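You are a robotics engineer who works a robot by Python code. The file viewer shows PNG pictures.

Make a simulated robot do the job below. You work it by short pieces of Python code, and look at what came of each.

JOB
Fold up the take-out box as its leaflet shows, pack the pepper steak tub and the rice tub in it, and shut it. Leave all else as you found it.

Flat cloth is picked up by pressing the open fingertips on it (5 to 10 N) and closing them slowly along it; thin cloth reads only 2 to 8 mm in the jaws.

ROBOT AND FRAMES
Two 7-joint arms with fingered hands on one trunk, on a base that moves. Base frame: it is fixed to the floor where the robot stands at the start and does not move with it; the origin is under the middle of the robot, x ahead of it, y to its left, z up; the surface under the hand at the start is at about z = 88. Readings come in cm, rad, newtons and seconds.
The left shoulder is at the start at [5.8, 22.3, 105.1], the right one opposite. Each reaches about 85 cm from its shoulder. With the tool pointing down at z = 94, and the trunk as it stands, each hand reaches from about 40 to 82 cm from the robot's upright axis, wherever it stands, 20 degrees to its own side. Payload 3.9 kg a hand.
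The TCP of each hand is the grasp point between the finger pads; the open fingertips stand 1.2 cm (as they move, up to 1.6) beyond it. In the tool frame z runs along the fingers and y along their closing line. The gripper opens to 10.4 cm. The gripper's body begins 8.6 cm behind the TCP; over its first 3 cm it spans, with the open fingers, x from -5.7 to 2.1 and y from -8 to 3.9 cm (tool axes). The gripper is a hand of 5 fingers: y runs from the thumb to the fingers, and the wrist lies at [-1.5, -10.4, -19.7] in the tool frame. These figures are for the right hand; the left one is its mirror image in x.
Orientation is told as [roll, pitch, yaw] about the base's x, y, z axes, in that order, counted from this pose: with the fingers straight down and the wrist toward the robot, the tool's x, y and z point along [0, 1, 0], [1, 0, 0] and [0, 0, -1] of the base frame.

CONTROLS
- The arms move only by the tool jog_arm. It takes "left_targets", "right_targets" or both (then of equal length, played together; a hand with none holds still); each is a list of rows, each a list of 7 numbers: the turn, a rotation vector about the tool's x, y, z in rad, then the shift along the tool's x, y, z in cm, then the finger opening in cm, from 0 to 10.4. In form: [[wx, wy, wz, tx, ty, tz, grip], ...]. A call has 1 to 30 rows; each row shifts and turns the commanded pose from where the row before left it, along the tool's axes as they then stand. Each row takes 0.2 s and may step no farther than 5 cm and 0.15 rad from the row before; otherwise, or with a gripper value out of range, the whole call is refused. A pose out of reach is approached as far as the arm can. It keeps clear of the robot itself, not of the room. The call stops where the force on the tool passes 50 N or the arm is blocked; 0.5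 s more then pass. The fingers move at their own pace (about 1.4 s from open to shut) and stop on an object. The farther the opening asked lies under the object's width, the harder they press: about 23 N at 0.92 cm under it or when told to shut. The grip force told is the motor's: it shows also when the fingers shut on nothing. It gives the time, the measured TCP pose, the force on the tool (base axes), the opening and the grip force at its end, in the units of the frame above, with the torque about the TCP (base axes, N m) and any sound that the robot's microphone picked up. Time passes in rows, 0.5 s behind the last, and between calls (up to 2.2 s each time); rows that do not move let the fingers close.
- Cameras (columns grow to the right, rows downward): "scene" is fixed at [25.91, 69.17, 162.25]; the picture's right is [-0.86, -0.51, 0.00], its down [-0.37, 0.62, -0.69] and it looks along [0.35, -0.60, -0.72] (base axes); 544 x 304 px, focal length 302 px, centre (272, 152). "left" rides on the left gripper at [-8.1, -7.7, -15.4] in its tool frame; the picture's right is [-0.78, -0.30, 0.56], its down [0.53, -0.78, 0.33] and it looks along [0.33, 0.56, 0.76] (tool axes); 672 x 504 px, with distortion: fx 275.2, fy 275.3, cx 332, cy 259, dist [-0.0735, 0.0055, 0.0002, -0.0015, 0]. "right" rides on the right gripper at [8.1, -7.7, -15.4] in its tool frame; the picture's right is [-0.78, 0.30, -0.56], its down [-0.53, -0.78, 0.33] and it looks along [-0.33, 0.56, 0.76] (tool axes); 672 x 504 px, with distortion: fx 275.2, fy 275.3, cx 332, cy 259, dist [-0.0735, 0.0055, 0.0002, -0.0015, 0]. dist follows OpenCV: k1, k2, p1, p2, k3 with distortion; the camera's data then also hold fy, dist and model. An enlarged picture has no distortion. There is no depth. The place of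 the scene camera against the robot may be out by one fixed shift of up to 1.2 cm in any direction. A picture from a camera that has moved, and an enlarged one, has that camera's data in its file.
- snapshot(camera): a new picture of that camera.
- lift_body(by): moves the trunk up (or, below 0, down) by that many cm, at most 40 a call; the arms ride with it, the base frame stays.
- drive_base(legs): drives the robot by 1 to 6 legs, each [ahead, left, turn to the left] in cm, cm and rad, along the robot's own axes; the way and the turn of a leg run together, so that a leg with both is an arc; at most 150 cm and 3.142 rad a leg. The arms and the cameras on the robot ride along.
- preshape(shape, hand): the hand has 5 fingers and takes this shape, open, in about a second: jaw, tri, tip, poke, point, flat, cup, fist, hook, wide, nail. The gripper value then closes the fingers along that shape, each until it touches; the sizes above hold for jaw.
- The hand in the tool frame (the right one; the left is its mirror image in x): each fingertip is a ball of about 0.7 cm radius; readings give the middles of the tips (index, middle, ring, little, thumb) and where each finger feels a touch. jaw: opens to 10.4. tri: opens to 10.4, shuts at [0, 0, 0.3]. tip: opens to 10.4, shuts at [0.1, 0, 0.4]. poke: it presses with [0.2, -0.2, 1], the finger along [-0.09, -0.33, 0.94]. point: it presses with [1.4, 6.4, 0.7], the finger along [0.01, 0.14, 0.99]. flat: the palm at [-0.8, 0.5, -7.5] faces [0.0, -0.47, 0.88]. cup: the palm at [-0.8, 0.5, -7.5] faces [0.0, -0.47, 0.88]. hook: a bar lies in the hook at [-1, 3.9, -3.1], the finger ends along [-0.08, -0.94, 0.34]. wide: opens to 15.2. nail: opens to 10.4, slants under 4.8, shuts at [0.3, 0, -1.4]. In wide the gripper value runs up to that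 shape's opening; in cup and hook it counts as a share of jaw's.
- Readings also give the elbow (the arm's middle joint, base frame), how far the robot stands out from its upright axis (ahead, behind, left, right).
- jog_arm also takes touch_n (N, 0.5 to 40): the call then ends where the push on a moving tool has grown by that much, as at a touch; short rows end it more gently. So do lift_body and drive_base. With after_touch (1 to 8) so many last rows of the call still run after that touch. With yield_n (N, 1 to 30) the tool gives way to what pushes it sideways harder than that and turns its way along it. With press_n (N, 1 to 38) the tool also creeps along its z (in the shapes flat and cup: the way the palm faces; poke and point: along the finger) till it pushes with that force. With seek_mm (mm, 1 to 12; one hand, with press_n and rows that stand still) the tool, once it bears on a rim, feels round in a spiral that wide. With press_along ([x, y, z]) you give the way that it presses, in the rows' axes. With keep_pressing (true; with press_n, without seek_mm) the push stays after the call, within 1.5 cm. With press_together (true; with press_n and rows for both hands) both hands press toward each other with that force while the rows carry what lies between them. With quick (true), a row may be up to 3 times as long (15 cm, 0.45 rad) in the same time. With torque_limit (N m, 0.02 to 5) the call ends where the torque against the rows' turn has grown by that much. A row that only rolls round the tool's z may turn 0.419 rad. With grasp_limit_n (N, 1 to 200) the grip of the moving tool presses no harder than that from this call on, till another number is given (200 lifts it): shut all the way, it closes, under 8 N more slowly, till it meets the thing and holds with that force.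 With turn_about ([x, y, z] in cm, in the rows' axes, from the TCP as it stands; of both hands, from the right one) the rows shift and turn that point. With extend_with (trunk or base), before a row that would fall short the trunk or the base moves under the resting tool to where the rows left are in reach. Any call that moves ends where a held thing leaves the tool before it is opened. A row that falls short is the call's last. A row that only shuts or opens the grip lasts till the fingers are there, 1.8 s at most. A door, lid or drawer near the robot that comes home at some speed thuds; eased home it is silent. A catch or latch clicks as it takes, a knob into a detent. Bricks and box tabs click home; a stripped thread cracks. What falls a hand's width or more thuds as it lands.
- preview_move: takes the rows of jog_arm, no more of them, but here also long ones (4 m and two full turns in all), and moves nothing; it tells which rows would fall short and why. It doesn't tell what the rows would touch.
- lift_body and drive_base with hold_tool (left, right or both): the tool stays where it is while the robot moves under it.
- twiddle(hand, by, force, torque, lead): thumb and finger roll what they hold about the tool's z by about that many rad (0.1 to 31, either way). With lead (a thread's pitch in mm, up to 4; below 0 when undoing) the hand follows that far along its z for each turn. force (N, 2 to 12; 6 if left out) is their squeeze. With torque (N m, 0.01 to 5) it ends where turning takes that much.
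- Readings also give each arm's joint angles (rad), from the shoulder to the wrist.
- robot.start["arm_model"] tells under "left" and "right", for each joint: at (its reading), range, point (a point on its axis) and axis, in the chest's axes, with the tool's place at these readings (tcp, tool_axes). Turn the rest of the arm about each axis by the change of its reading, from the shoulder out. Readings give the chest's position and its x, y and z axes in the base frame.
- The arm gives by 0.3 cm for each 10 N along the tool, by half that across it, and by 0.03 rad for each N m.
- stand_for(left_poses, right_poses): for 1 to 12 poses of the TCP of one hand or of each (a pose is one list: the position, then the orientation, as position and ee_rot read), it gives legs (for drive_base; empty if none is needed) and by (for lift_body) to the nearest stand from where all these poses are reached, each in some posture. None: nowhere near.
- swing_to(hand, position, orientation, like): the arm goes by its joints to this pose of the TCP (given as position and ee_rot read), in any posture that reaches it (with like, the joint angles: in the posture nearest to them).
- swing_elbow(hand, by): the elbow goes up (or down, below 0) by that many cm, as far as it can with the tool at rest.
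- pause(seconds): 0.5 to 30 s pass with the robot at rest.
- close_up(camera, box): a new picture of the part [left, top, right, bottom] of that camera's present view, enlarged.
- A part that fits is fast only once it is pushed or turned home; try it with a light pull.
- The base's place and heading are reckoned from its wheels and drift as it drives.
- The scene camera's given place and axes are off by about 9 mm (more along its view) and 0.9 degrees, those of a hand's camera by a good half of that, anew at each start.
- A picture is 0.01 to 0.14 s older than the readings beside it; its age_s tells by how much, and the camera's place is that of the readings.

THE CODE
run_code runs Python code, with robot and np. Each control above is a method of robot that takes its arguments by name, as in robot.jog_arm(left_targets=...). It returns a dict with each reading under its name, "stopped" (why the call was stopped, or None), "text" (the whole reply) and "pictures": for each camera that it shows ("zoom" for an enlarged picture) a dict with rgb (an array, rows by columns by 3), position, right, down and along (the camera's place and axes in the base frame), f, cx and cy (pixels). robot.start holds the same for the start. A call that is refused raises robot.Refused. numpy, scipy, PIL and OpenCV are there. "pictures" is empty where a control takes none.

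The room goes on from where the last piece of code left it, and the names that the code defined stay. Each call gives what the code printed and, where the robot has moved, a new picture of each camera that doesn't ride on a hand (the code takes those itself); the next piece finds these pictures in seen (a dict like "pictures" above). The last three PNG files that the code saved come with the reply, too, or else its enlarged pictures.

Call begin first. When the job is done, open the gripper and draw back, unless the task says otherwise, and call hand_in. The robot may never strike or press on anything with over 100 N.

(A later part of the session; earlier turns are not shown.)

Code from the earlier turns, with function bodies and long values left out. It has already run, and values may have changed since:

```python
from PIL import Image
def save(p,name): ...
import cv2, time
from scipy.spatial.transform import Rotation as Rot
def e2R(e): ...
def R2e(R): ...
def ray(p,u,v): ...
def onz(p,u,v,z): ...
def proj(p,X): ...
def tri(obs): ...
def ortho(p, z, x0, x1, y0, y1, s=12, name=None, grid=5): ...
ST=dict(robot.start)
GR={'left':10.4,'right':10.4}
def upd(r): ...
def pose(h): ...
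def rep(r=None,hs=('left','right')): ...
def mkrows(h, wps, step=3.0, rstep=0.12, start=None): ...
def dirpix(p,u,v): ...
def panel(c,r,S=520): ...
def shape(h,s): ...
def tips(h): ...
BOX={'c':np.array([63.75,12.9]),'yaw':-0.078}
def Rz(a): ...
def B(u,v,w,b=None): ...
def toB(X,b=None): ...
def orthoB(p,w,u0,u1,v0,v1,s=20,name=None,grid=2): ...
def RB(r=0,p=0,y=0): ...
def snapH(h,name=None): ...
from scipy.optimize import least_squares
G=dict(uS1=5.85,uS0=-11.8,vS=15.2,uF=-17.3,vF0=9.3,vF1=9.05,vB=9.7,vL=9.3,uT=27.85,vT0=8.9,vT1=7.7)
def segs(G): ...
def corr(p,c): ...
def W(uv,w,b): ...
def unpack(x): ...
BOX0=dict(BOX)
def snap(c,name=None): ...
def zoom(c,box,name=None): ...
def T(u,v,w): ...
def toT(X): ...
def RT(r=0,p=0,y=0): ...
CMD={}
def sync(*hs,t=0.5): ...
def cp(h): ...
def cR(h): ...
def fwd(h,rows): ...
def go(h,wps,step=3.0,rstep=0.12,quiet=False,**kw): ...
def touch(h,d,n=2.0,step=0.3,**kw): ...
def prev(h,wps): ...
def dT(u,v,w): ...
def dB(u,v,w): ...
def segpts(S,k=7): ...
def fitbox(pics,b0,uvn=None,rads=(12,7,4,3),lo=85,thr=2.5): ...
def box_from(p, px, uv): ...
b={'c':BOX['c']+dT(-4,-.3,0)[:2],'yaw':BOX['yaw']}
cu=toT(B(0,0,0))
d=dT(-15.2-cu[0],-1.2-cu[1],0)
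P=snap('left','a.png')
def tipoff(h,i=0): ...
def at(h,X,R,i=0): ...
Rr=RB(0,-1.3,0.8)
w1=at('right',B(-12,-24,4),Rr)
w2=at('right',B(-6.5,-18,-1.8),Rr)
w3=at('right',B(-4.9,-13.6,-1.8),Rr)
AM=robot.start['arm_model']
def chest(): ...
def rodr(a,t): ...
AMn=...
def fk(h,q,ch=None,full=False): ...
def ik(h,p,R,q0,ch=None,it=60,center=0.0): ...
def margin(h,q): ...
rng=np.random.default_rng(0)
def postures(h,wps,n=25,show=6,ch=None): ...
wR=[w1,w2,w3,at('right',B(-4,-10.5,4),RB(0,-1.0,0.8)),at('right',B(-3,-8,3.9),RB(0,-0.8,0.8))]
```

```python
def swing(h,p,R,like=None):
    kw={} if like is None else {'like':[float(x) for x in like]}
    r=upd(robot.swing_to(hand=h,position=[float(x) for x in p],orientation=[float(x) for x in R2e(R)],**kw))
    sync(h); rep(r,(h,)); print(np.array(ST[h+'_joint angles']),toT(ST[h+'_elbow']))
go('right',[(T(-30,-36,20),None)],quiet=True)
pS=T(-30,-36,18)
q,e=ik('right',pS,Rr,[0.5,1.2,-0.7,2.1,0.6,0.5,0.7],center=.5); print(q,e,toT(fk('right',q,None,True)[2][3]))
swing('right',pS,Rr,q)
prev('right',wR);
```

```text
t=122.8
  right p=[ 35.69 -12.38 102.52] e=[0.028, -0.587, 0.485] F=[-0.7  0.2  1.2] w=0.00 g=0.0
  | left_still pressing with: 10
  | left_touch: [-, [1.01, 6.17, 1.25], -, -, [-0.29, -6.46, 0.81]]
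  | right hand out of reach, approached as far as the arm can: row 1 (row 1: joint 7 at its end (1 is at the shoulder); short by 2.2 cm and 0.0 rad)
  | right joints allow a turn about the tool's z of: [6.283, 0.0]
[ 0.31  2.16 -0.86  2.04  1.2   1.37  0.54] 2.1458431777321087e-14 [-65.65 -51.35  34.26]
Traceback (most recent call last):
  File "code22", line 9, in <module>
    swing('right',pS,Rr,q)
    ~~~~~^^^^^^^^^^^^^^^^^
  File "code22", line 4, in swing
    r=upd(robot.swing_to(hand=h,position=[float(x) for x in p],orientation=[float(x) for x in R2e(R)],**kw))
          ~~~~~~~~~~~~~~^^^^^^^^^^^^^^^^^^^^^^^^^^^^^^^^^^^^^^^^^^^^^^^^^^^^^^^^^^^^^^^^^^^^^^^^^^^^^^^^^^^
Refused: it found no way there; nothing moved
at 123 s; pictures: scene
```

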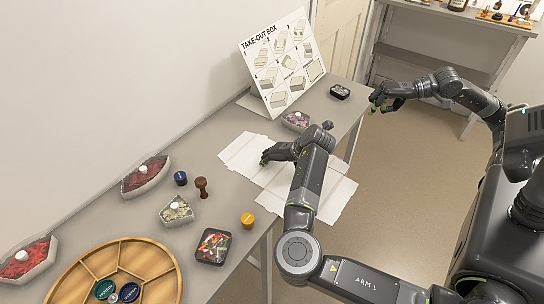

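```python
sync('right')
qa=np.array(ST['right_joint angles']); print(qa)
qb=np.array([-0.1,1.3,0.3,2.2,-0.3,0.7,-1.0]); qc=np.array([-0.2,1.2,0.25,2.15,0.2,0.6,0.8])
def jpath(h,qs,n=10):
    out=[]
    for a,b in zip(qs[:-1],qs[1:]):
        for t in np.linspace(0,1,n+1)[1:]: out.append(fk(h,np.array(a)*(1-t)+np.array(b)*t))
    return out
for qb,qc in [(qb,qc),(np.array([-0.1,1.2,0.2,2.2,-1.2,0.7,-0.7]),np.array([-0.3,1.0,0.2,2.15,-0.3,0.65,1.3]))]:
    pp=jpath('right',[qa,qb,qc],6)
    for p,R in pp: print(toT(p).round(0),R2e(R),toT(p+R@[8.1,-7.7,-15.4]).round(0))
    print()
```

```text
[ 0.13  1.33  0.49  2.28 -1.58  0.85 -3.01]
[-28. -24.  14.] [ 0.63 -0.41  0.16] [-41. -30.  27.]
[-31. -21.  15.] [ 1.09 -0.07  0.01] [-38. -32.  28.]
[-32. -20.  16.] [1.49 0.34 0.02] [-34. -35.  28.]
[-31. -19.  18.] [1.98 0.74 0.26] [-30. -37.  24.]
[-30. -20.  19.] [2.81 0.95 0.89] [-28. -39.  18.]
[-29. -21.  18.] [-2.6   0.77  1.59] [-28. -39.  11.]
[-28. -22.  17.] [-2.23  0.51  1.83] [-29. -38.   7.]
[-27. -22.  16.] [-1.97  0.19  1.96] [-32. -37.   4.]
[-26. -23.  15.] [-1.77 -0.15  2.01] [-35. -35.   3.]
[-26. -23.  14.] [-1.57 -0.5   2.02] [-38. -33.   3.]
[-27. -23.  13.] [-1.34 -0.85  1.95] [-41. -32.   4.]
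[-27. -23.  12.] [-0.92 -1.18  1.67] [-43. -32.   6.]

[-27. -25.  13.] [ 0.56 -0.43  0.11] [-40. -29.  25.]
[-27. -24.  12.] [ 0.96 -0.12 -0.13] [-37. -31.  26.]
[-27. -23.  11.] [ 1.26  0.26 -0.24] [-33. -34.  25.]
[-27. -22.   9.] [ 1.55  0.68 -0.25] [-30. -37.  21.]
[-26. -22.   7.] [ 2.    1.1  -0.04] [-28. -40.  15.]
[-25. -23.   5.] [-2.91  1.3   1.11] [-28. -41.   7.]
[-26. -23.   4.] [-2.01  0.95  1.83] [-30. -41.   2.]
[-26. -23.   2.] [-1.7   0.5   1.95] [-34. -40.  -3.]
[-27. -23.   1.] [-1.48  0.04  1.95] [-38. -37.  -5.]
[-28. -22.   1.] [-1.24 -0.41  1.87] [-42. -34.  -5.]
[-30. -21.   1.] [-0.89 -0.83  1.66] [-45. -32.  -3.]
[-31. -21.   1.] [-0.11 -1.12  1.03] [-47. -31.   1.]
at 126 s; pictures: scene
```

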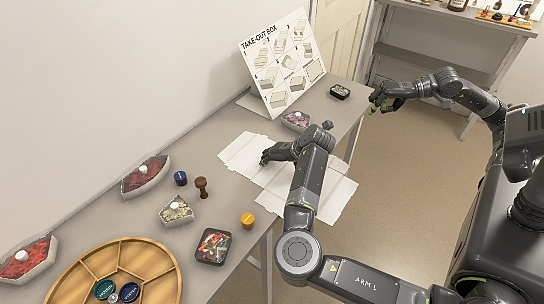

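```python
qb=np.array([-0.1,1.3,0.3,2.2,-0.3,0.7,-1.0]); qc=np.array([-0.2,1.2,0.25,2.15,0.2,0.6,0.8])
pp=jpath('right',[qa,qb,qc],6)
pp=[(p+dT(0,-3,1)*min(1,(i+1)/3),R) for i,(p,R) in enumerate(pp)]
for k in range(0,12,3):
    r=go('right',pp[k:k+3],quiet=True); print(np.array(ST['right_joint angles']),toT(ST['right_position']),toT(ST['right_elbow']))
    if r['stopped'] or 'short' in r['text']: break
sync('right')
prev('right',wR);
```

```text
[ 0.01  1.22  0.53  2.19 -0.95  0.96 -1.98] [-31.65 -22.83  16.92] [-63.81 -53.82   6.63]
[-0.23  1.26  0.53  2.15 -0.33  0.82 -0.92] [-28.72 -24.32  19.11] [-65.55 -54.52   7.85]
[-0.4   1.3   0.53  2.12  0.06  0.75 -0.15] [-26.44 -26.05  15.63] [-66.85 -54.92  10.03]
[-0.57  1.34  0.56  2.1   0.44  0.73  0.64] [-27.15 -26.25  13.07] [-67.03 -55.05  11.87]
every row is in reach
right fingertips at the last pose, as now bent (base frame): [[44.7, 4.9, 91.9], [42.4, 1.5, 95.0], [42.9, -0.2, 95.3], [43.4, -1.6, 95.6], [41.8, 3.0, 94.7]]
at 141 s; pictures: scene
```

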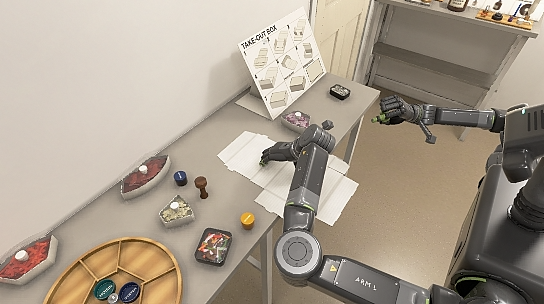

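```python
go('right',[w1],quiet=True); sync('right')
r=go('right',[w2],step=1.0,touch_n=4); sync('right')
print(toB(tips('right')[0]),ST['right_joint angles'])
P=snap('left','a.png'); Q=snap('right','b.png')
BOX.update(fitbox([P,Q],BOX))
```

```text
t=150.5
  right p=[40.25 -4.88 86.1 ] e=[0.003, -1.299, 0.723] F=[-0.2 -0.1  0.5] w=0.00 g=0.1
  | left_still pressing with: 10
  | left_touch: [-, [0.99, 6.23, 1.11], -, -, [-0.35, -6.25, 0.87]]
  | right joints allow a turn about the tool's z of: [1.222, -4.014]
[ -6.74 -17.94  -1.8 ] [0.206, 1.044, -0.48, 1.918, 0.499, 0.597, 0.445]
fit n=54 med=0.16  T(u,v)=[-15.46  -1.18] dyaw=0.012
at 152 s; pictures: scene, a.png, b.png
```

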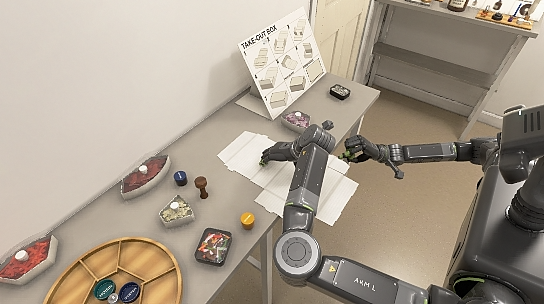

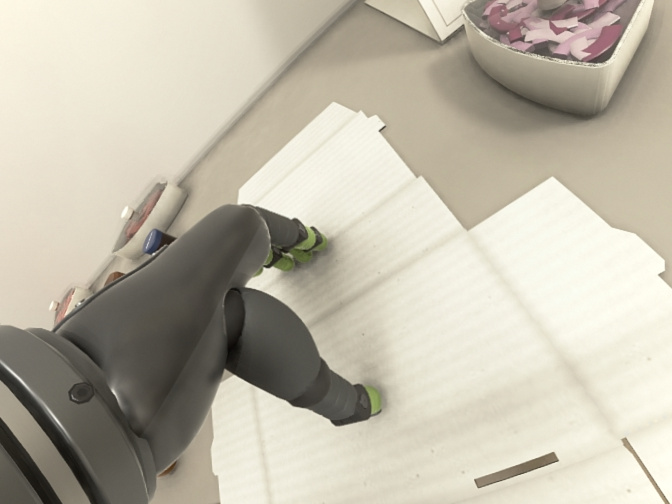

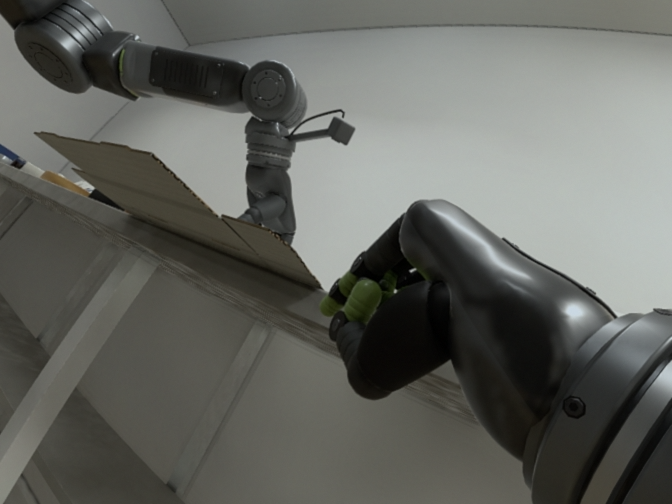

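```python
def wallpt(s,th,r,u,d=0.85):
    th=np.radians(th)
    return B(u,s*(9.65+r*np.cos(th)+d*np.sin(th)),0.1+r*np.sin(th)-d*np.cos(th))
def mf(h,t=0.6):
    r=upd(robot.pause(seconds=t)); return np.array(r[h+'_mean force'])
def F_B(h,t=0.6): return mf(h,t)@Rz(BOX['yaw'])
r=go('right',[at('right',B(-5.0,-16,-2.2),Rr),at('right',B(-4.7,-13.3,-2.2),Rr)],step=0.6,touch_n=4,quiet=True)
print(F_B('right'),toB(tips('right')[0]),ST.get('right_touch'))
for th in (-10,5,20,35):
    r=go('right',[at('right',wallpt(-1,th,3.7,-4.7),Rr)],step=0.4,touch_n=8,quiet=True)
    print(th,F_B('right'),toB(tips('right')[0]),ST.get('right_touch'))
    if r['stopped']: break
P=snap('left','a.png'); Q=snap('right','b.png')
```

```text
[-0.3  -1.42 -0.06] [ -4.51 -13.37  -2.31] [[0.95, 2.19, -3.24], None, None, None, None]
-10 [-1.24 -1.4  -0.72] [ -4.57 -13.36  -1.51] [[1.01, 2.11, -3.22], None, None, None, None]
5 [-0.07 -1.01 -0.87] [ -4.57 -13.52  -0.32] [[0.69, 1.82, -2.39], None, None, None, None]
20 [-0.21 -0.45 -1.3 ] [ -4.61 -13.51   0.65] [[0.73, 1.76, -2.02], None, None, None, None]
35 [ 0.1  -0.79 -0.58] [ -5.32 -13.59   0.61] [[0.9, 1.13, -1.93], None, None, None, None]
at 165 s; pictures: scene, a.png, b.png
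```

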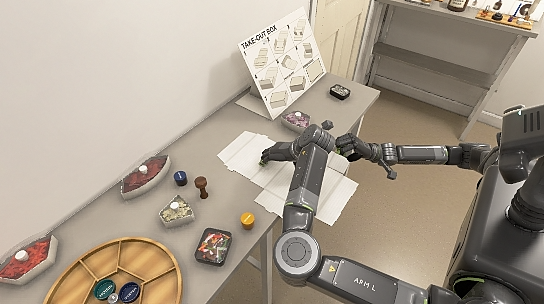

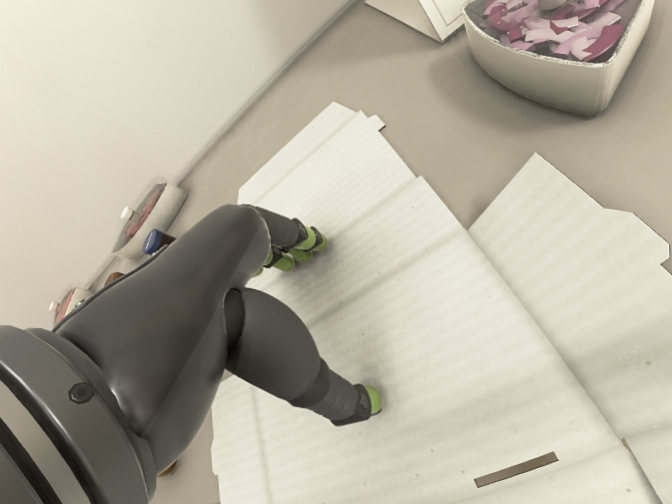

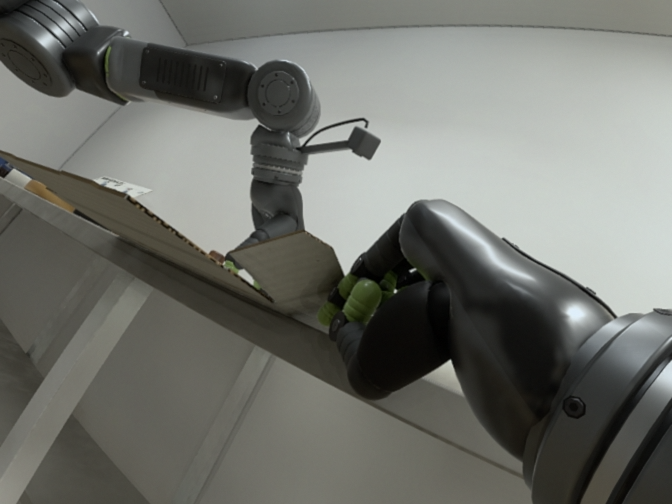

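```python
print(ST['right_fingertips'],ST['right_position'],cp('right'))
# articulated model of the blank
HB=0.1
def Rx_(a): return rodr(np.array([1.,0,0]),a)
def Ry_(a): return rodr(np.array([0,1.,0]),a)
def panels(A):
    r=lambda k: np.radians(A.get(k,0)); out={}
    out['base']=np.array([[-5.85,9.62,0],[6.05,9.62,0],[6.05,-9.62,0],[-5.85,-9.62,0]])
    for s,n in((1,'L'),(-1,'R')):
        d=np.array([0,s*np.cos(r('s'+n)),np.sin(r('s'+n))]); nn=np.array([0,-s*np.sin(r('s'+n)),np.cos(r('s'+n))]); U=np.array([1.,0,0]); o=np.array([0,s*9.62,0])
        out['s'+n]=np.array([o+U*a+d*b for a,b in[(-5.65,0),(5.77,0),(5.77,5.35),(1.7,5.35),(1,5.85),(-.7,5.85),(-.9,5.35),(-5.65,5.35)]])
        e=-U*np.cos(r('e'+n))+nn*np.sin(r('e'+n)); o=o+U*-5.65
        out['e'+n]=np.array([o+e*a+d*b for a,b in[(0,.15),(6.04,.15),(6.04,4.3),(3.9,5.28),(0,5.28)]])
    V=np.array([0,1.,0])
    o=np.array([-5.85,0,0]);a=0
    for n,L,w0,w1 in[('f1',5.45,9.62,9.62),('f2',.5,9.35,9.35),('f3',5.26,9.35,9.09)]:
        a+=r(n); o2=o+L*np.array([-np.cos(a),0,np.sin(a)]); out[n]=np.array([o+V*w0,o2+V*w1,o2-V*w1,o-V*w0]); o=o2
    o=np.array([6.05,0,0]);a=0
    for n,L,w0,w1 in[('b1',5.5,9.62,9.62),('b2',11.1,9.28,9.28),('b3',4.76,8.8,7.6)]:
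        a+=r(n); d=np.array([np.cos(a),0,np.sin(a)]); o2=o+L*d
        if n=='b2':
            h=[(0,w0),(6.85,w0),(6.85,10.05),(9.0,10.05),(9.45,w0),(L,w0)]
            out[n]=np.array([o+d*x+V*y for x,y in h]+[o+d*x-V*y for x,y in h[::-1]])
        else: out[n]=np.array([o+V*w0,o2+V*w1,o2-V*w1,o-V*w0])
        o=o2
    return {k:v+[0,0,HB] for k,v in out.items()}
def BW(X,b=None):
    b=b or BOX; return np.asarray(X)@Rz(b['yaw']).T+B(0,0,0,b)
def overlay(p,A,name=None,only=None,sc=1.5):
    im=cv2.resize(np.ascontiguousarray(p['rgb']),None,fx=sc,fy=sc,interpolation=cv2.INTER_CUBIC)
    for k,v in panels(A).items():
        if only and k not in only: continue
        for a,b in zip(v,np.roll(v,-1,0)):
            X=BW(a+(b-a)*np.linspace(0,1,8)[:,None]); D=X-p['position']
            ok=(D@p['along'])/np.linalg.norm(D,axis=1)>0.45
            q=proj(p,X)*sc
            for i in range(7):
                if ok[i] and ok[i+1]: cv2.line(im,tuple((q[i]*8).astype(int)),tuple((q[i+1]*8).astype(int)),(255,0,0),1,cv2.LINE_AA,3)
    if name: Image.fromarray(im).save(name)
    return im
def fitang(A,keys,obs,box=False):
    # obs: (pic,panel,vertex,u,v)
    def mk(x):
        a=dict(A); a.update(zip(keys,x)); b={'c':x[-3:-1],'yaw':x[-1]} if box else BOX; return a,b
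    def res(x):
        a,b=mk(x); Pn=panels(a)
        return np.concatenate([proj(p,BW(Pn[k][i],b))[0]-[u,v] for p,k,i,u,v in obs])
    x=[A.get(k,0)+1e-2 for k in keys]+([*BOX['c'],BOX['yaw']] if box else [])
    s=least_squares(res,x); a,b=mk(s.x)
    print({k:round(float(a[k]),1) for k in keys},'res',s.fun.round(0), (toT(B(0,0,0,b))[:2],round(b['yaw']-BOX0['yaw'],3)) if box else '')
    if box: BOX.update(c=np.array(b['c']),yaw=float(b['yaw']))
    A.update(a); return A
ANG={'sR':30,'eR':10}
fitang(ANG,['sR','eR'],[(P,'sR',2,535,152),(Q,'eR',1,229,256),(Q,'eR',2,303,231)])
overlay(P,ANG,'a.png');overlay(Q,ANG,'b.png');
```

```text
[[0.39, -0.9, -0.12], [-0.88, -0.43, -4.72], [-2.53, -0.81, -5.48], [-3.85, -0.91, -6.05], [0.56, -0.27, -4.06]] [42.38, -0.41, 89.4] [42.38 -0.34 89.48]
{'sR': 36.1, 'eR': 2.2} res [ 1. -1. -7. -0. -3.  1.]
at 165 s; pictures: a.png, b.png
```

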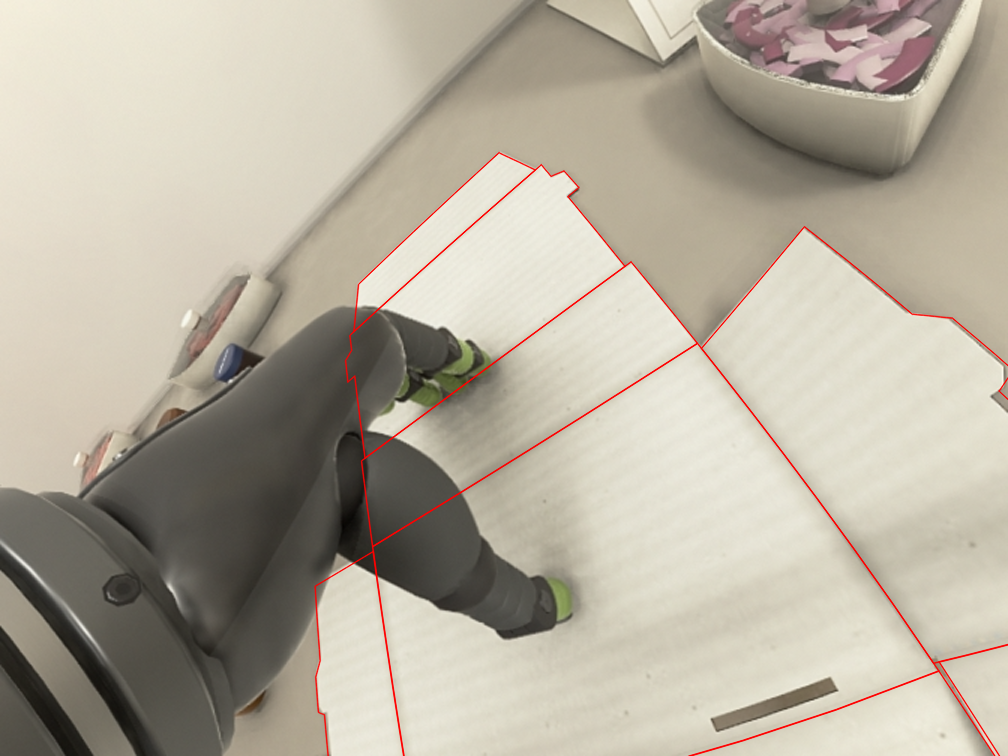

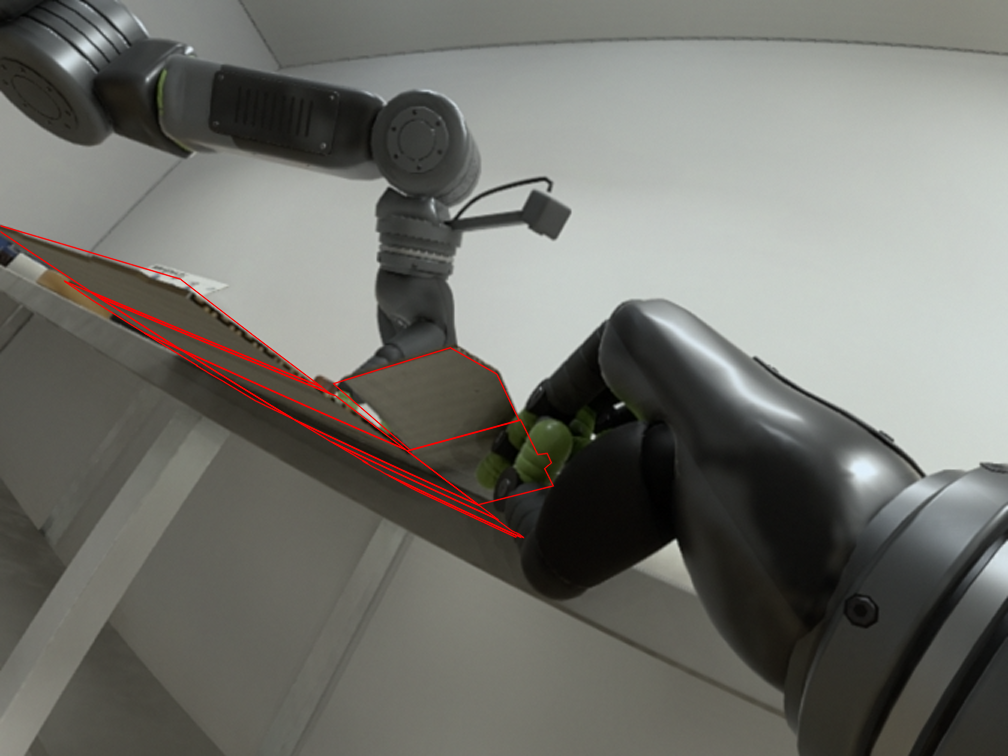

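```python
NOM={'right':np.array([0.21,-0.03,0.22]),'left':np.array([-0.21,-0.03,0.22])}
def atp(h,X,R): return (np.array(X)-R@NOM[h],R)
for th,r_,u,R in ((50,3.9,-4.4,Rr),(65,4.1,-4.0,RB(0,-1.25,0.85)),(80,4.1,-3.5,RB(0,-1.2,0.95)),(95,4.1,-3.2,RB(0,-1.15,1.0))):
    r=go('right',[atp('right',wallpt(-1,th,r_,u),R)],step=0.4,rstep=0.04,touch_n=8,quiet=True)
    print(th,F_B('right'),toB(tips('right')[0]),ST['right_fingertips'][0],r.get('right_touch'))
    if r['stopped']: break
P=snap('left'); overlay(P,{'sR':95},'a.png',sc=1)
go('right',[atp('right',B(-4.5,-16.5,4.5),R)],step=0.6,quiet=True); mf('right',1.0)
P2=snap('left','b.png'); Q=snap('right','c.png')
```

```text
50 [-0.22 -1.01 -0.89] [ -4.56 -12.99   1.98] [0.41, -0.74, 0.0] [[0.84, 1.05, -1.51], None, None, None, None]
65 [-0.01 -0.91 -0.58] [ -4.22 -12.54   2.8 ] [0.46, -0.64, 0.02] [[0.59, 0.21, 0.33], None, None, None, None]
80 [-0.32 -1.2  -1.03] [ -3.41 -11.51   3.55] [0.28, -0.63, 0.11] [[0.64, -0.4, 0.66], None, None, None, None]
95 [-0.74 -1.75 -0.18] [ -3.18 -10.37   3.82] [0.28, -0.63, 0.11] [[0.57, -0.42, 0.9], None, None, None, None]
at 180 s; pictures: scene, a.png, b.png, c.png
```

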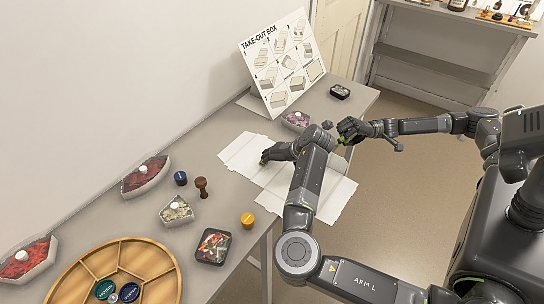

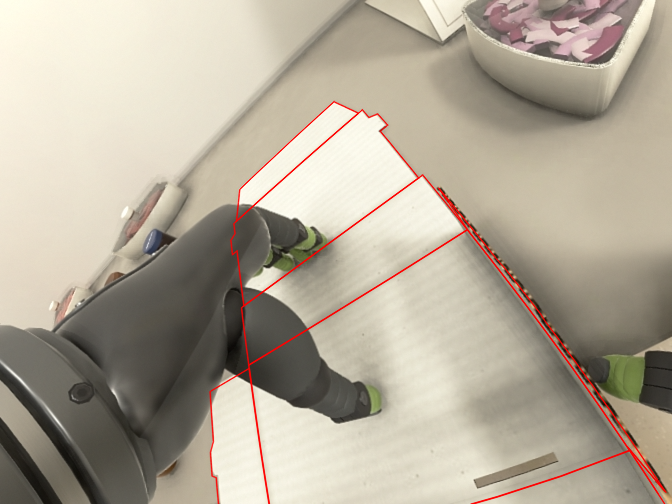

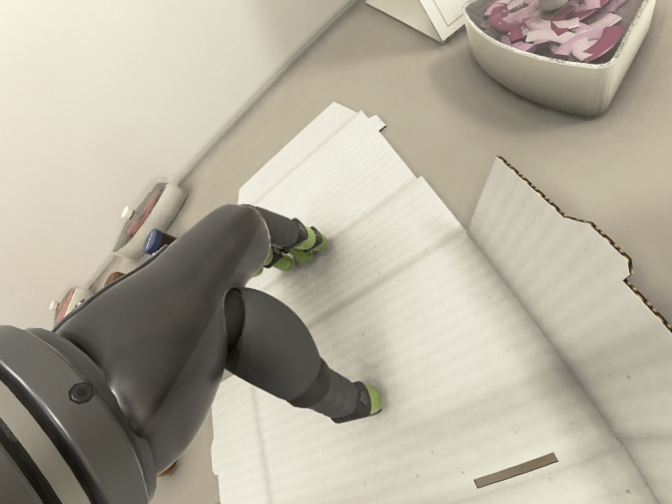

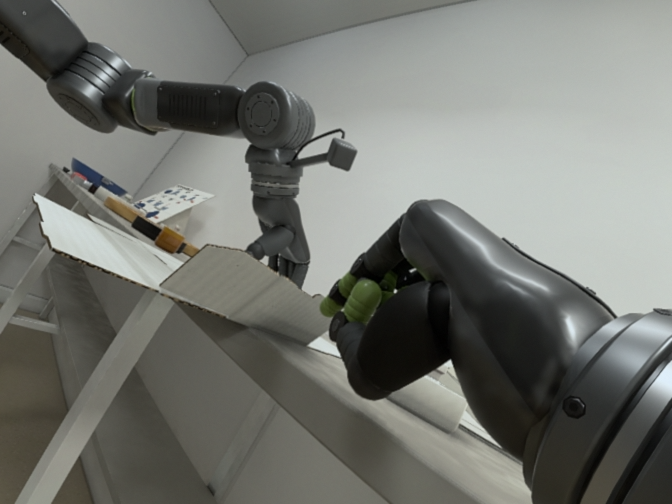

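```python
ANG={'sR':65,'eR':0}
fitang(ANG,['sR'],[(P2,'sR',2,499,156)])
go('right',[atp('right',wallpt(-1,70,4.1,-3.2),RB(0,-1.1,1.0))],step=0.6,quiet=True)
for th,r_,u,R in ((95,4.1,-3.2,RB(0,-1.1,1.0)),(110,4.2,-3.0,RB(0,-1.0,1.05)),(122,4.3,-3.0,RB(0,-0.95,1.05))):
    r=go('right',[atp('right',wallpt(-1,th,r_,u),R)],step=0.4,rstep=0.04,touch_n=8,quiet=True)
    print(th,F_B('right'),toB(tips('right')[0]),ST['right_fingertips'][0],r.get('right_touch'))
    if r['stopped']: break
P=snap('left'); overlay(P,{'sR':122},'a.png',sc=1)
go('right',[atp('right',wallpt(-1,100,4.4,-3),R),atp('right',B(-4.5,-15.5,5.0),R)],step=0.6,quiet=True); mf('right',1.0)
P2=snap('left'); overlay(P2,{'sR':90},'b.png',sc=1);
```

```text
{'sR': 63.5} res [-0. -1.] 
95 [-0.01 -0.79  0.08] [-2.71 -9.92  4.18] [0.16, 0.04, 0.31] [[0.56, 0.42, 1.07], None, None, None, None]
110 [-0.11 -1.37  0.18] [-3.21 -9.64  3.71] [0.3, -0.91, -0.07] [[0.68, -0.84, 0.73], None, None, None, None]
122 [ 0.71 -1.13  0.69] [-3.4  -8.74  3.71] [0.4, -0.85, -0.15] [[0.72, -0.72, 0.79], None, None, None, None]
at 196 s; pictures: scene, a.png, b.png
```

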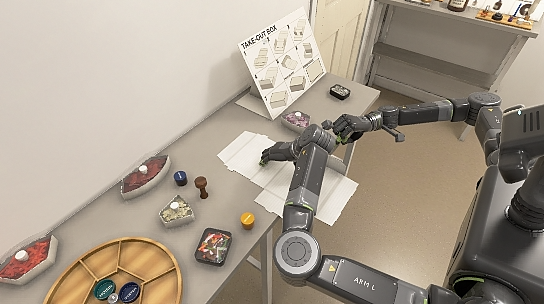

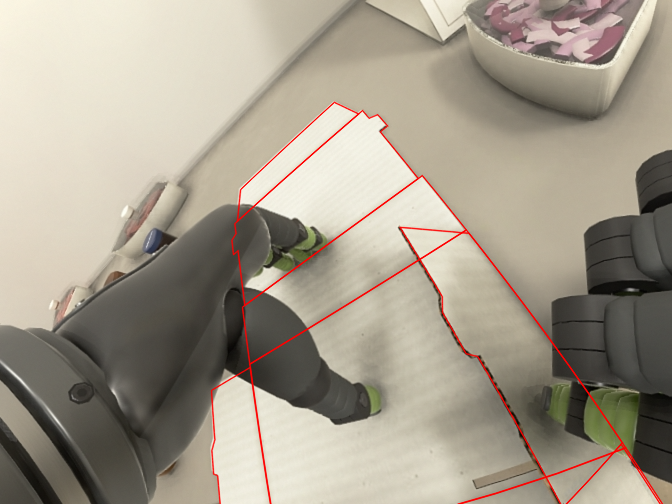

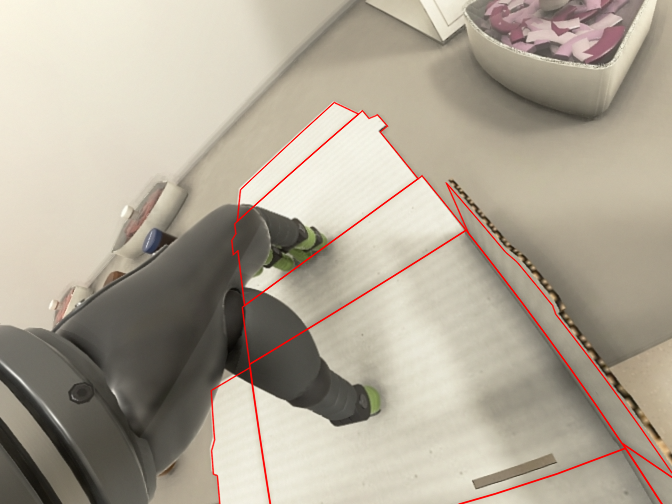

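```python
ANG={'sR':88}
go('right',[(B(-8,-24,14),RB(0,-0.6,0.5))],quiet=True)
sync('left')
go('left',[(cp('left')+[0,0,3],None),(B(0,6,12),RB()),(B(-12,24,13),RB(0,-0.5,-0.4))],step=2,quiet=True)
shape('left','poke'); shape('right','jaw')
Rl=RB(0,-1.3,-0.8)
wl1=atp('left',B(-12,24,4),Rl); wl2=atp('left',B(-6.5,18,-1.8),Rl)
wL=[wl1,wl2,atp('left',B(-4.7,13.3,-2.2),Rl),atp('left',wallpt(1,95,4.1,-3.2),RB(0,-1.15,-1.0)),atp('left',wallpt(1,122,4.3,-3),RB(0,-.95,-1.05))]
sync('left','right')
prev('left',wL)
go('right',[(B(2,-4,13),RB(),10.4),(B(5.5,0,4),RB(0,-0.04,0))],quiet=True); sync('right')
go('right',[(B(5.5,0,2.0),None)],quiet=True)
Q=snap('right'); P=snap('left')
overlay(Q,ANG,'a.png',sc=1); overlay(P,ANG,'b.png',sc=1); print(ST['right_joint angles'],ST['left_joint angles'])
```

```text
every row is in reach
left fingertips at the last pose, as now bent (base frame): [[45.8, 20.9, 91.7], [45.1, 25.2, 94.4], [46.2, 26.7, 94.6], [47.0, 27.8, 94.9], [43.9, 24.2, 94.0]]
t=212.9
  right p=[ 39.83  -8.2  101.74] e=[0.014, -0.543, 0.36] F=[-1.2  0.3 -0.3] w=9.64 g=0.0
  | right hand out of reach, approached as far as the arm can: row 1 (row 1: joint 6, 7 at its end (1 is at the shoulder); short by 0.3 cm and 0.017 rad)
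  | right joints allow a turn about the tool's z of: [0.0, -6.283]
t=215.7
  right p=[50.07  6.95 92.87] e=[0.013, -0.544, 0.37] F=[-0.1  0.6  0.8] w=9.64 g=0.0
  | right hand out of reach, approached as far as the arm can: row 8 (row 8: joint 5, 7 at its end (1 is at the shoulder); short by 1.8 cm and 0.017 rad)
  | right joints allow a turn about the tool's z of: [0.0, -6.283]
[0.724, -0.087, -0.12, 2.079, -2.861, 1.475, 3.004] [1.477, 1.517, -0.939, 2.487, 1.14, -0.878, 0.785]
at 216 s; pictures: scene, a.png, b.png
```

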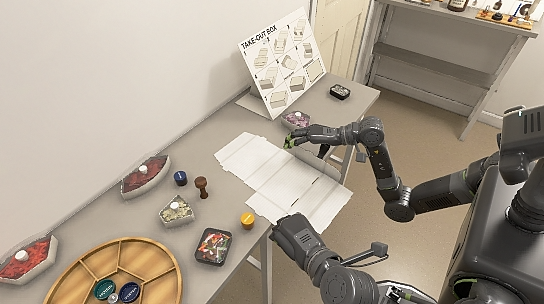

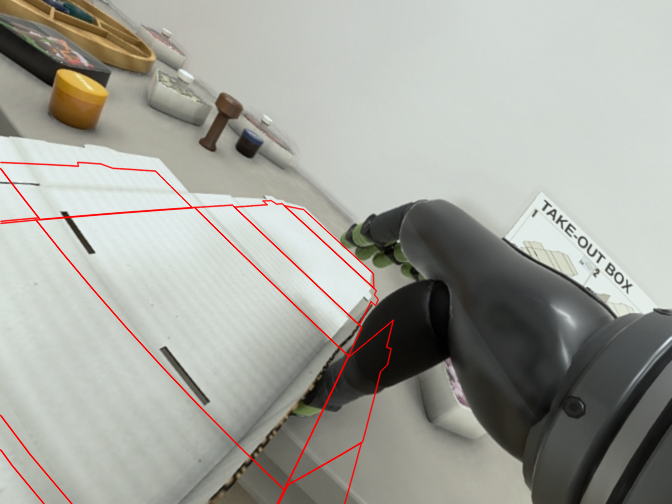

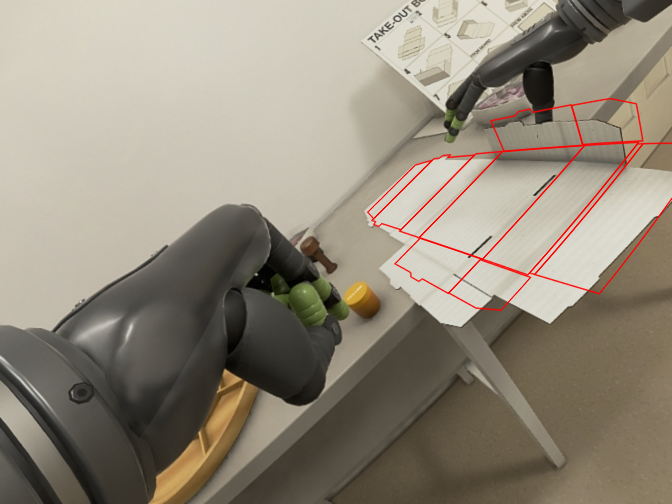

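```python
class Halt(Exception): pass
def check(h,rows):
    for i in range(0,len(rows),30):
        pass
    rr=rows
    if len(rows)>30:
        # merge rows pairwise for the preview
        k=int(np.ceil(len(rows)/30)); rr=[]
        for i in range(0,len(rows),k):
            p=np.zeros(3);R=np.eye(3)
            for w in rows[i:i+k]: p=p+R@np.array(w[3:6]); R=R@Rot.from_rotvec(w[:3]).as_matrix()
            rr.append([float(x) for x in [*Rot.from_matrix(R).as_rotvec(),*p,w[6]]])
    t=robot.preview_move(**{h+'_targets':rr})['text']
    return ('every row is in reach' in t),t
def go(h,wps,step=3.0,rstep=0.12,quiet=True,force=False,okstop=False,**kw):
    rows=mkrows(h,wps,step,rstep,start=CMD[h])
    if not force:
        ok,t=check(h,rows)
        if not ok: raise Halt('preview: '+t)
    for i in range(0,len(rows),30):
        ch=rows[i:i+30]
        r=upd(robot.jog_arm(**{h+'_targets':ch},**kw))
        GR[h]=ch[-1][6]
        bad=r['stopped'] or 'out of reach' in r['text'] or 'short by' in r['text']
        if bad or 'press_n' in kw or 'yield_n' in kw: CMD[h]=pose(h)
        else: CMD[h]=fwd(h,ch)
        if bad:
            rep(r,(h,))
            if okstop: return r
            raise Halt('stopped')
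        for l in r['text'].split('\n'):
            if any(k in l.lower() for k in('sound','click','thud','heard','crack')): print('   >>',l)
    if not quiet: rep(r,(h,))
    return r
def touch(h,d,n=2.0,step=0.3,**kw):
    return go(h,[(cp(h)+np.array(d,float),None)],step=step,touch_n=n,okstop=True,**kw)
def J(h): return np.array(ST[h+'_joint angles'])
sync('right')
print(toT(tips('right')))
for d in [(-1,-4,3),(0,-3,6),(-6,-12,9),(-10,-15,9)]:
    print(d,check('right',mkrows('right',[(cp('right')+dT(*d),None)],start=CMD['right'])))
```

```text
[[ -8.66  -4.     7.7 ]
 [ -7.92  -5.48   7.65]
 [ -7.24  -6.92   7.99]
 [ -7.95  -9.03   9.13]
 [-17.59  -9.     1.7 ]]
(-1, -4, 3) (True, 'every row is in reach\nright fingertips at the last pose, as now bent (base frame): [[53.3, 5.3, 98.7], [53.9, 3.7, 98.5], [54.5, 2.2, 98.8], [53.6, 0.2, 100.0], [44.0, 1.1, 92.6]]')
(0, -3, 6) (True, 'every row is in reach\nright fingertips at the last pose, as now bent (base frame): [[54.4, 6.2, 101.6], [55.0, 4.6, 101.5], [55.6, 3.1, 101.8], [54.7, 1.1, 103.0], [45.1, 2.0, 95.6]]')
(-6, -12, 9) (True, 'every row is in reach\nright fingertips at the last pose, as now bent (base frame): [[47.6, -2.3, 104.7], [48.3, -3.8, 104.6], [48.8, -5.3, 104.9], [47.9, -7.3, 106.0], [38.4, -6.5, 98.6]]')
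(-10, -15, 9) (False, 'right hand would fall short: row 7 (row 7: joint 6, 7 at its end (1 is at the shoulder); short by 1.1 cm and 0.0 rad; another posture of the arm reaches the last pose; with extend_with the robot looks for a place from which the rows are in reach)\nright fingertips at the last pose, as now bent (base frame): [[43.3, -4.8, 104.7], [44.0, -6.4, 104.6], [44.5, -7.9, 104.8], [43.6, -9.9, 106.0], [34.0, -9.0, 98.6]]')
at 219 s; pictures: scene
```

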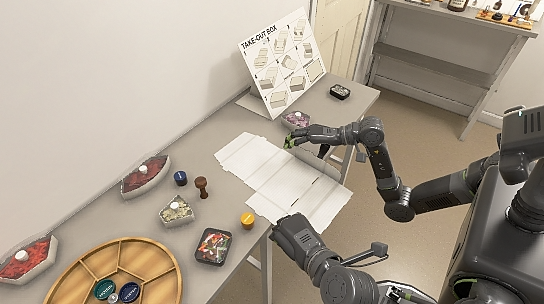

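```python
go('right',[(cp('right')+dT(-1,-4,3),None),(cp('right')+dT(-3,-8,12),None),(cp('right')+dT(-4,-12,16),None)],step=1.5)
sync('right'); print(J('right'),toT(ST['right_position']),toT(ST['right_elbow']))
P=snap('left','a.png')
res=postures('right',[(T(-16,-16,20),RT(0,-0.3,0.2)),(T(-10,0,2),RT())],n=30)
```

```text
Traceback (most recent call last):
  File "code32", line 2, in <module>
    go('right',[(cp('right')+dT(-1,-4,3),None),(cp('right')+dT(-3,-8,12),None),(cp('right')+dT(-4,-12,16),None)],step=1.5)
    ~~^^^^^^^^^^^^^^^^^^^^^^^^^^^^^^^^^^^^^^^^^^^^^^^^^^^^^^^^^^^^^^^^^^^^^^^^^^^^^^^^^^^^^^^^^^^^^^^^^^^^^^^^^^^^^^^^^^^^
  File "code31", line 20, in go
    if not ok: raise Halt('preview: '+t)
               ^^^^^^^^^^^^^^^^^^^^^^^^^
Halt: preview: right hand would fall short: row 15 (row 15: joint 6, 7 at its end (1 is at the shoulder); short by 0.4 cm and 0.0 rad; another posture of the arm reaches the last pose; with extend_with the robot looks for a place from which the rows are in reach)
right fingertips at the last pose, as now bent (base frame): [[49.6, -2.5, 111.6], [50.3, -4.0, 111.5], [50.8, -5.6, 111.8], [49.9, -7.5, 113.0], [40.3, -6.7, 105.6]]
at 221 s; pictures: scene
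```

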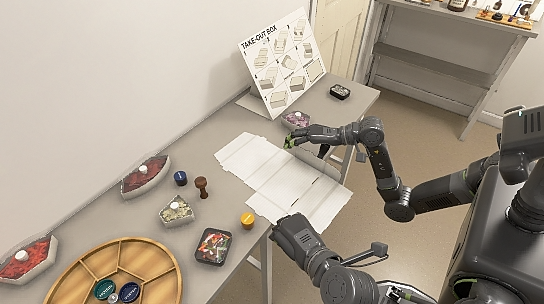

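```python
go('right',[(cp('right')+dT(-1,-4,3),None),(cp('right')+dT(-3,-8,12),None)],step=1.5)
sync('right'); print(J('right'),toT(ST['right_position']),toT(ST['right_elbow']))
P=snap('left','a.png')
res=postures('right',[(T(-16,-16,20),RT(0,-0.3,0.2)),(T(-10,0,2),RT())],n=30)
```

```text
[ 1.07 -0.02  0.11  2.14 -2.69  1.91  3.01] [-16.23 -14.87  16.96] [-37.57 -22.03  -1.35]
m=0.52 s=20 [ 2.45  0.87 -1.83  1.97  1.32 -1.1   1.04] -> [ 2.1   0.22 -1.94  1.48  1.31 -1.14  1.38] elbowT [-47. -46.  32.] [-34. -28.  28.]
m=0.36 s=2 [ 1.67  0.73 -0.83  1.97  1.   -1.65  0.8 ] -> [ 1.56  0.22 -1.17  1.48  0.75 -1.63  1.09] elbowT [-39. -43.  17.] [-33. -28.  12.]
m=0.35 s=29 [ 2.62  0.82 -2.05  1.97 -1.76  0.98 -2.06] -> [ 2.2   0.18 -2.09  1.48 -1.72  1.02 -1.73] elbowT [-48. -45.  35.] [-35. -26.  31.]
at 227 s; pictures: scene, a.png
```

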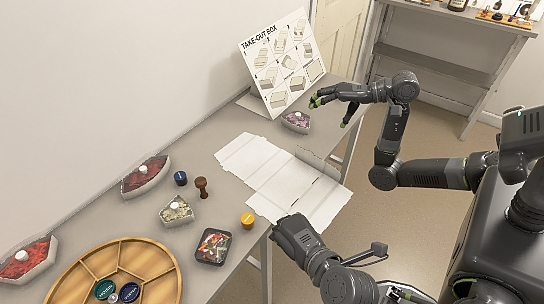

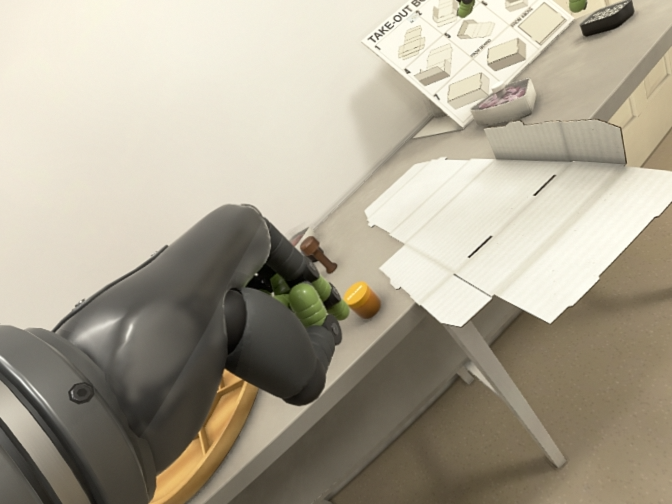

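```python
def showpath(h,qs,n=4):
    sx=1 if h=='right' else -1
    for a,b in zip(qs[:-1],qs[1:]):
        for t in np.linspace(0,1,n+1)[1:]:
            q=np.array(a)*(1-t)+np.array(b)*t; p,R,pts,_=fk(h,q,None,True)
            print('tcp',toT(p).round(0),'cam',toT(p+R@[8.1*sx,-7.7,-15.4]).round(0),'wr',toT(pts[5]).round(0),'el',toT(pts[3]).round(0))
        print()
q0=J('right')
q1=np.array([0.6,0.7,0.3,2.2,-2.2,1.0,2.6]); q2=np.array([0.3,1.3,0.1,2.1,-0.8,0.2,1.5]); q3=np.array([1.0,1.5,-0.5,2.1,0.6,-0.5,0.6]); q4=np.array([1.9,1.1,-1.1,2.0,1.2,-1.4,0.8])
showpath('right',[q0,q1,q2,q3,q4])
```

```text
tcp [-14. -21.  16.] cam [-32. -19.  22.] wr [-33. -30.  25.] el [-40. -28.  -4.]
tcp [-14. -26.  16.] cam [-32. -23.  19.] wr [-34. -34.  23.] el [-44. -34.  -6.]
tcp [-15. -31.  17.] cam [-33. -27.  17.] wr [-35. -37.  22.] el [-48. -39.  -6.]
tcp [-16. -34.  19.] cam [-34. -31.  16.] wr [-37. -39.  22.] el [-52. -44.  -4.]

tcp [-17. -30.  19.] cam [-35. -31.  15.] wr [-37. -40.  21.] el [-55. -48.  -2.]
tcp [-18. -27.  20.] cam [-36. -32.  14.] wr [-36. -41.  20.] el [-57. -51.   1.]
tcp [-18. -27.  20.] cam [-35. -32.  13.] wr [-36. -41.  20.] el [-59. -53.   5.]
tcp [-17. -29.  20.] cam [-34. -33.  13.] wr [-35. -42.  19.] el [-61. -55.   9.]

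tcp [-16. -29.  24.] cam [-33. -31.  16.] wr [-35. -41.  21.] el [-60. -55.  11.]
tcp [-15. -31.  26.] cam [-32. -30.  19.] wr [-35. -40.  23.] el [-59. -55.  13.]
tcp [-14. -34.  26.] cam [-32. -31.  21.] wr [-35. -40.  24.] el [-60. -55.  15.]
tcp [-14. -37.  24.] cam [-32. -31.  22.] wr [-36. -41.  26.] el [-60. -56.  16.]

tcp [-13. -36.  22.] cam [-31. -29.  25.] wr [-35. -39.  28.] el [-57. -55.  15.]
tcp [-13. -33.  22.] cam [-30. -26.  28.] wr [-33. -37.  30.] el [-54. -54.  16.]
tcp [-14. -29.  21.] cam [-30. -23.  31.] wr [-33. -33.  33.] el [-51. -53.  18.]
tcp [-17. -26.  21.] cam [-30. -20.  33.] wr [-33. -30.  36.] el [-48. -51.  21.]
at 227 s; pictures: none, as the robot has not moved
```

```python
def swq(h,q):
    p,R=fk(h,q); swing(h,p,R,q)
for q in (q1,q2,q3,q4): swq('right',q)
P=snap('left'); Q=snap('right','a.png')
b=box_from(P,[(444,156),(462,326),(552,322),(380,271)],[(22.7,-9.28),(-11.7,9.8),(-17.06,9.09),(5.77,15)])
def flatsegs(parts):
    S=[]
    for s,n in((1,'L'),(-1,'R')):
        if 's'+n in parts: S+=[((G['uS1'],s*10.3),(G['uS1'],s*14.7),(1,0)),((5.4,s*G['vS']),(2.2,s*G['vS']),(0,s)),((-6.2,s*(G['vS']-.08)),(-9.2,s*(G['vS']-.08)),(0,s)),((G['uS0'],s*10.3),(G['uS0'],s*13.6),(-1,0))]
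        if 'f' in parts: S+=[((-12.5,s*G['vF0']),(-16.9,s*G['vF1']),(0,s))]
        if 'b' in parts: S+=[((6.6,s*G['vB']),(11.2,s*G['vB']),(0,s)),((12.3,s*G['vL']),(18,s*G['vL']),(0,s)),((23.4,s*G['vT0']),(27.4,s*G['vT1']),(0,s))]
    if 'f' in parts: S+=[((G['uF'],-3),(G['uF'],3),(-1,0))]
    if 'b' in parts: S+=[((G['uT'],-7),(G['uT'],7),(1,0))]
    return segpts(S)
BOX.update(fitbox([P,Q],b,flatsegs(['sL','f','b'])))
overlay(Q,ANG,'a.png');overlay(P,ANG,'b.png');
```

```text
t=233.2
  right p=[ 44.87 -19.49 107.23] e=[-0.919, -0.76, 0.903] F=[-0.3  0.2  0.4] w=9.64 g=0.0
[ 0.36  1.78 -0.14  2.2  -0.26 -0.34  1.42] [-63.14 -55.12  24.16]
t=236.2
  right p=[ 44.03 -14.5  107.75] e=[-1.232, -0.74, 1.48] F=[-0.2  0.1 -0.2] w=9.64 g=0.1
[ 1.13  1.58 -0.92  2.1   0.9   0.23 -0.08] [-62.16 -55.92  17.36]
t=238.6
  right p=[ 46.54 -23.12 111.58] e=[-0.682, -0.877, 0.606] F=[-0.1 -0.3  0.3] w=9.64 g=0.0
[ 1.2   1.52 -0.69  2.1   0.6  -0.5   0.62] [-60.62 -56.05  16.8 ]
t=241.9
  right p=[ 44.4  -11.87 108.85] e=[0.025, -0.336, 0.005] F=[-0.3  0.  -0.1] w=9.64 g=0.0
[ 1.84  1.09 -1.01  2.01  1.19 -1.44  0.79] [-47.47 -51.03  19.59]
fit n=133 med=0.56  T(u,v)=[-14.86   1.48] dyaw=-0.071
at 243 s; pictures: scene, a.png, b.png
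```

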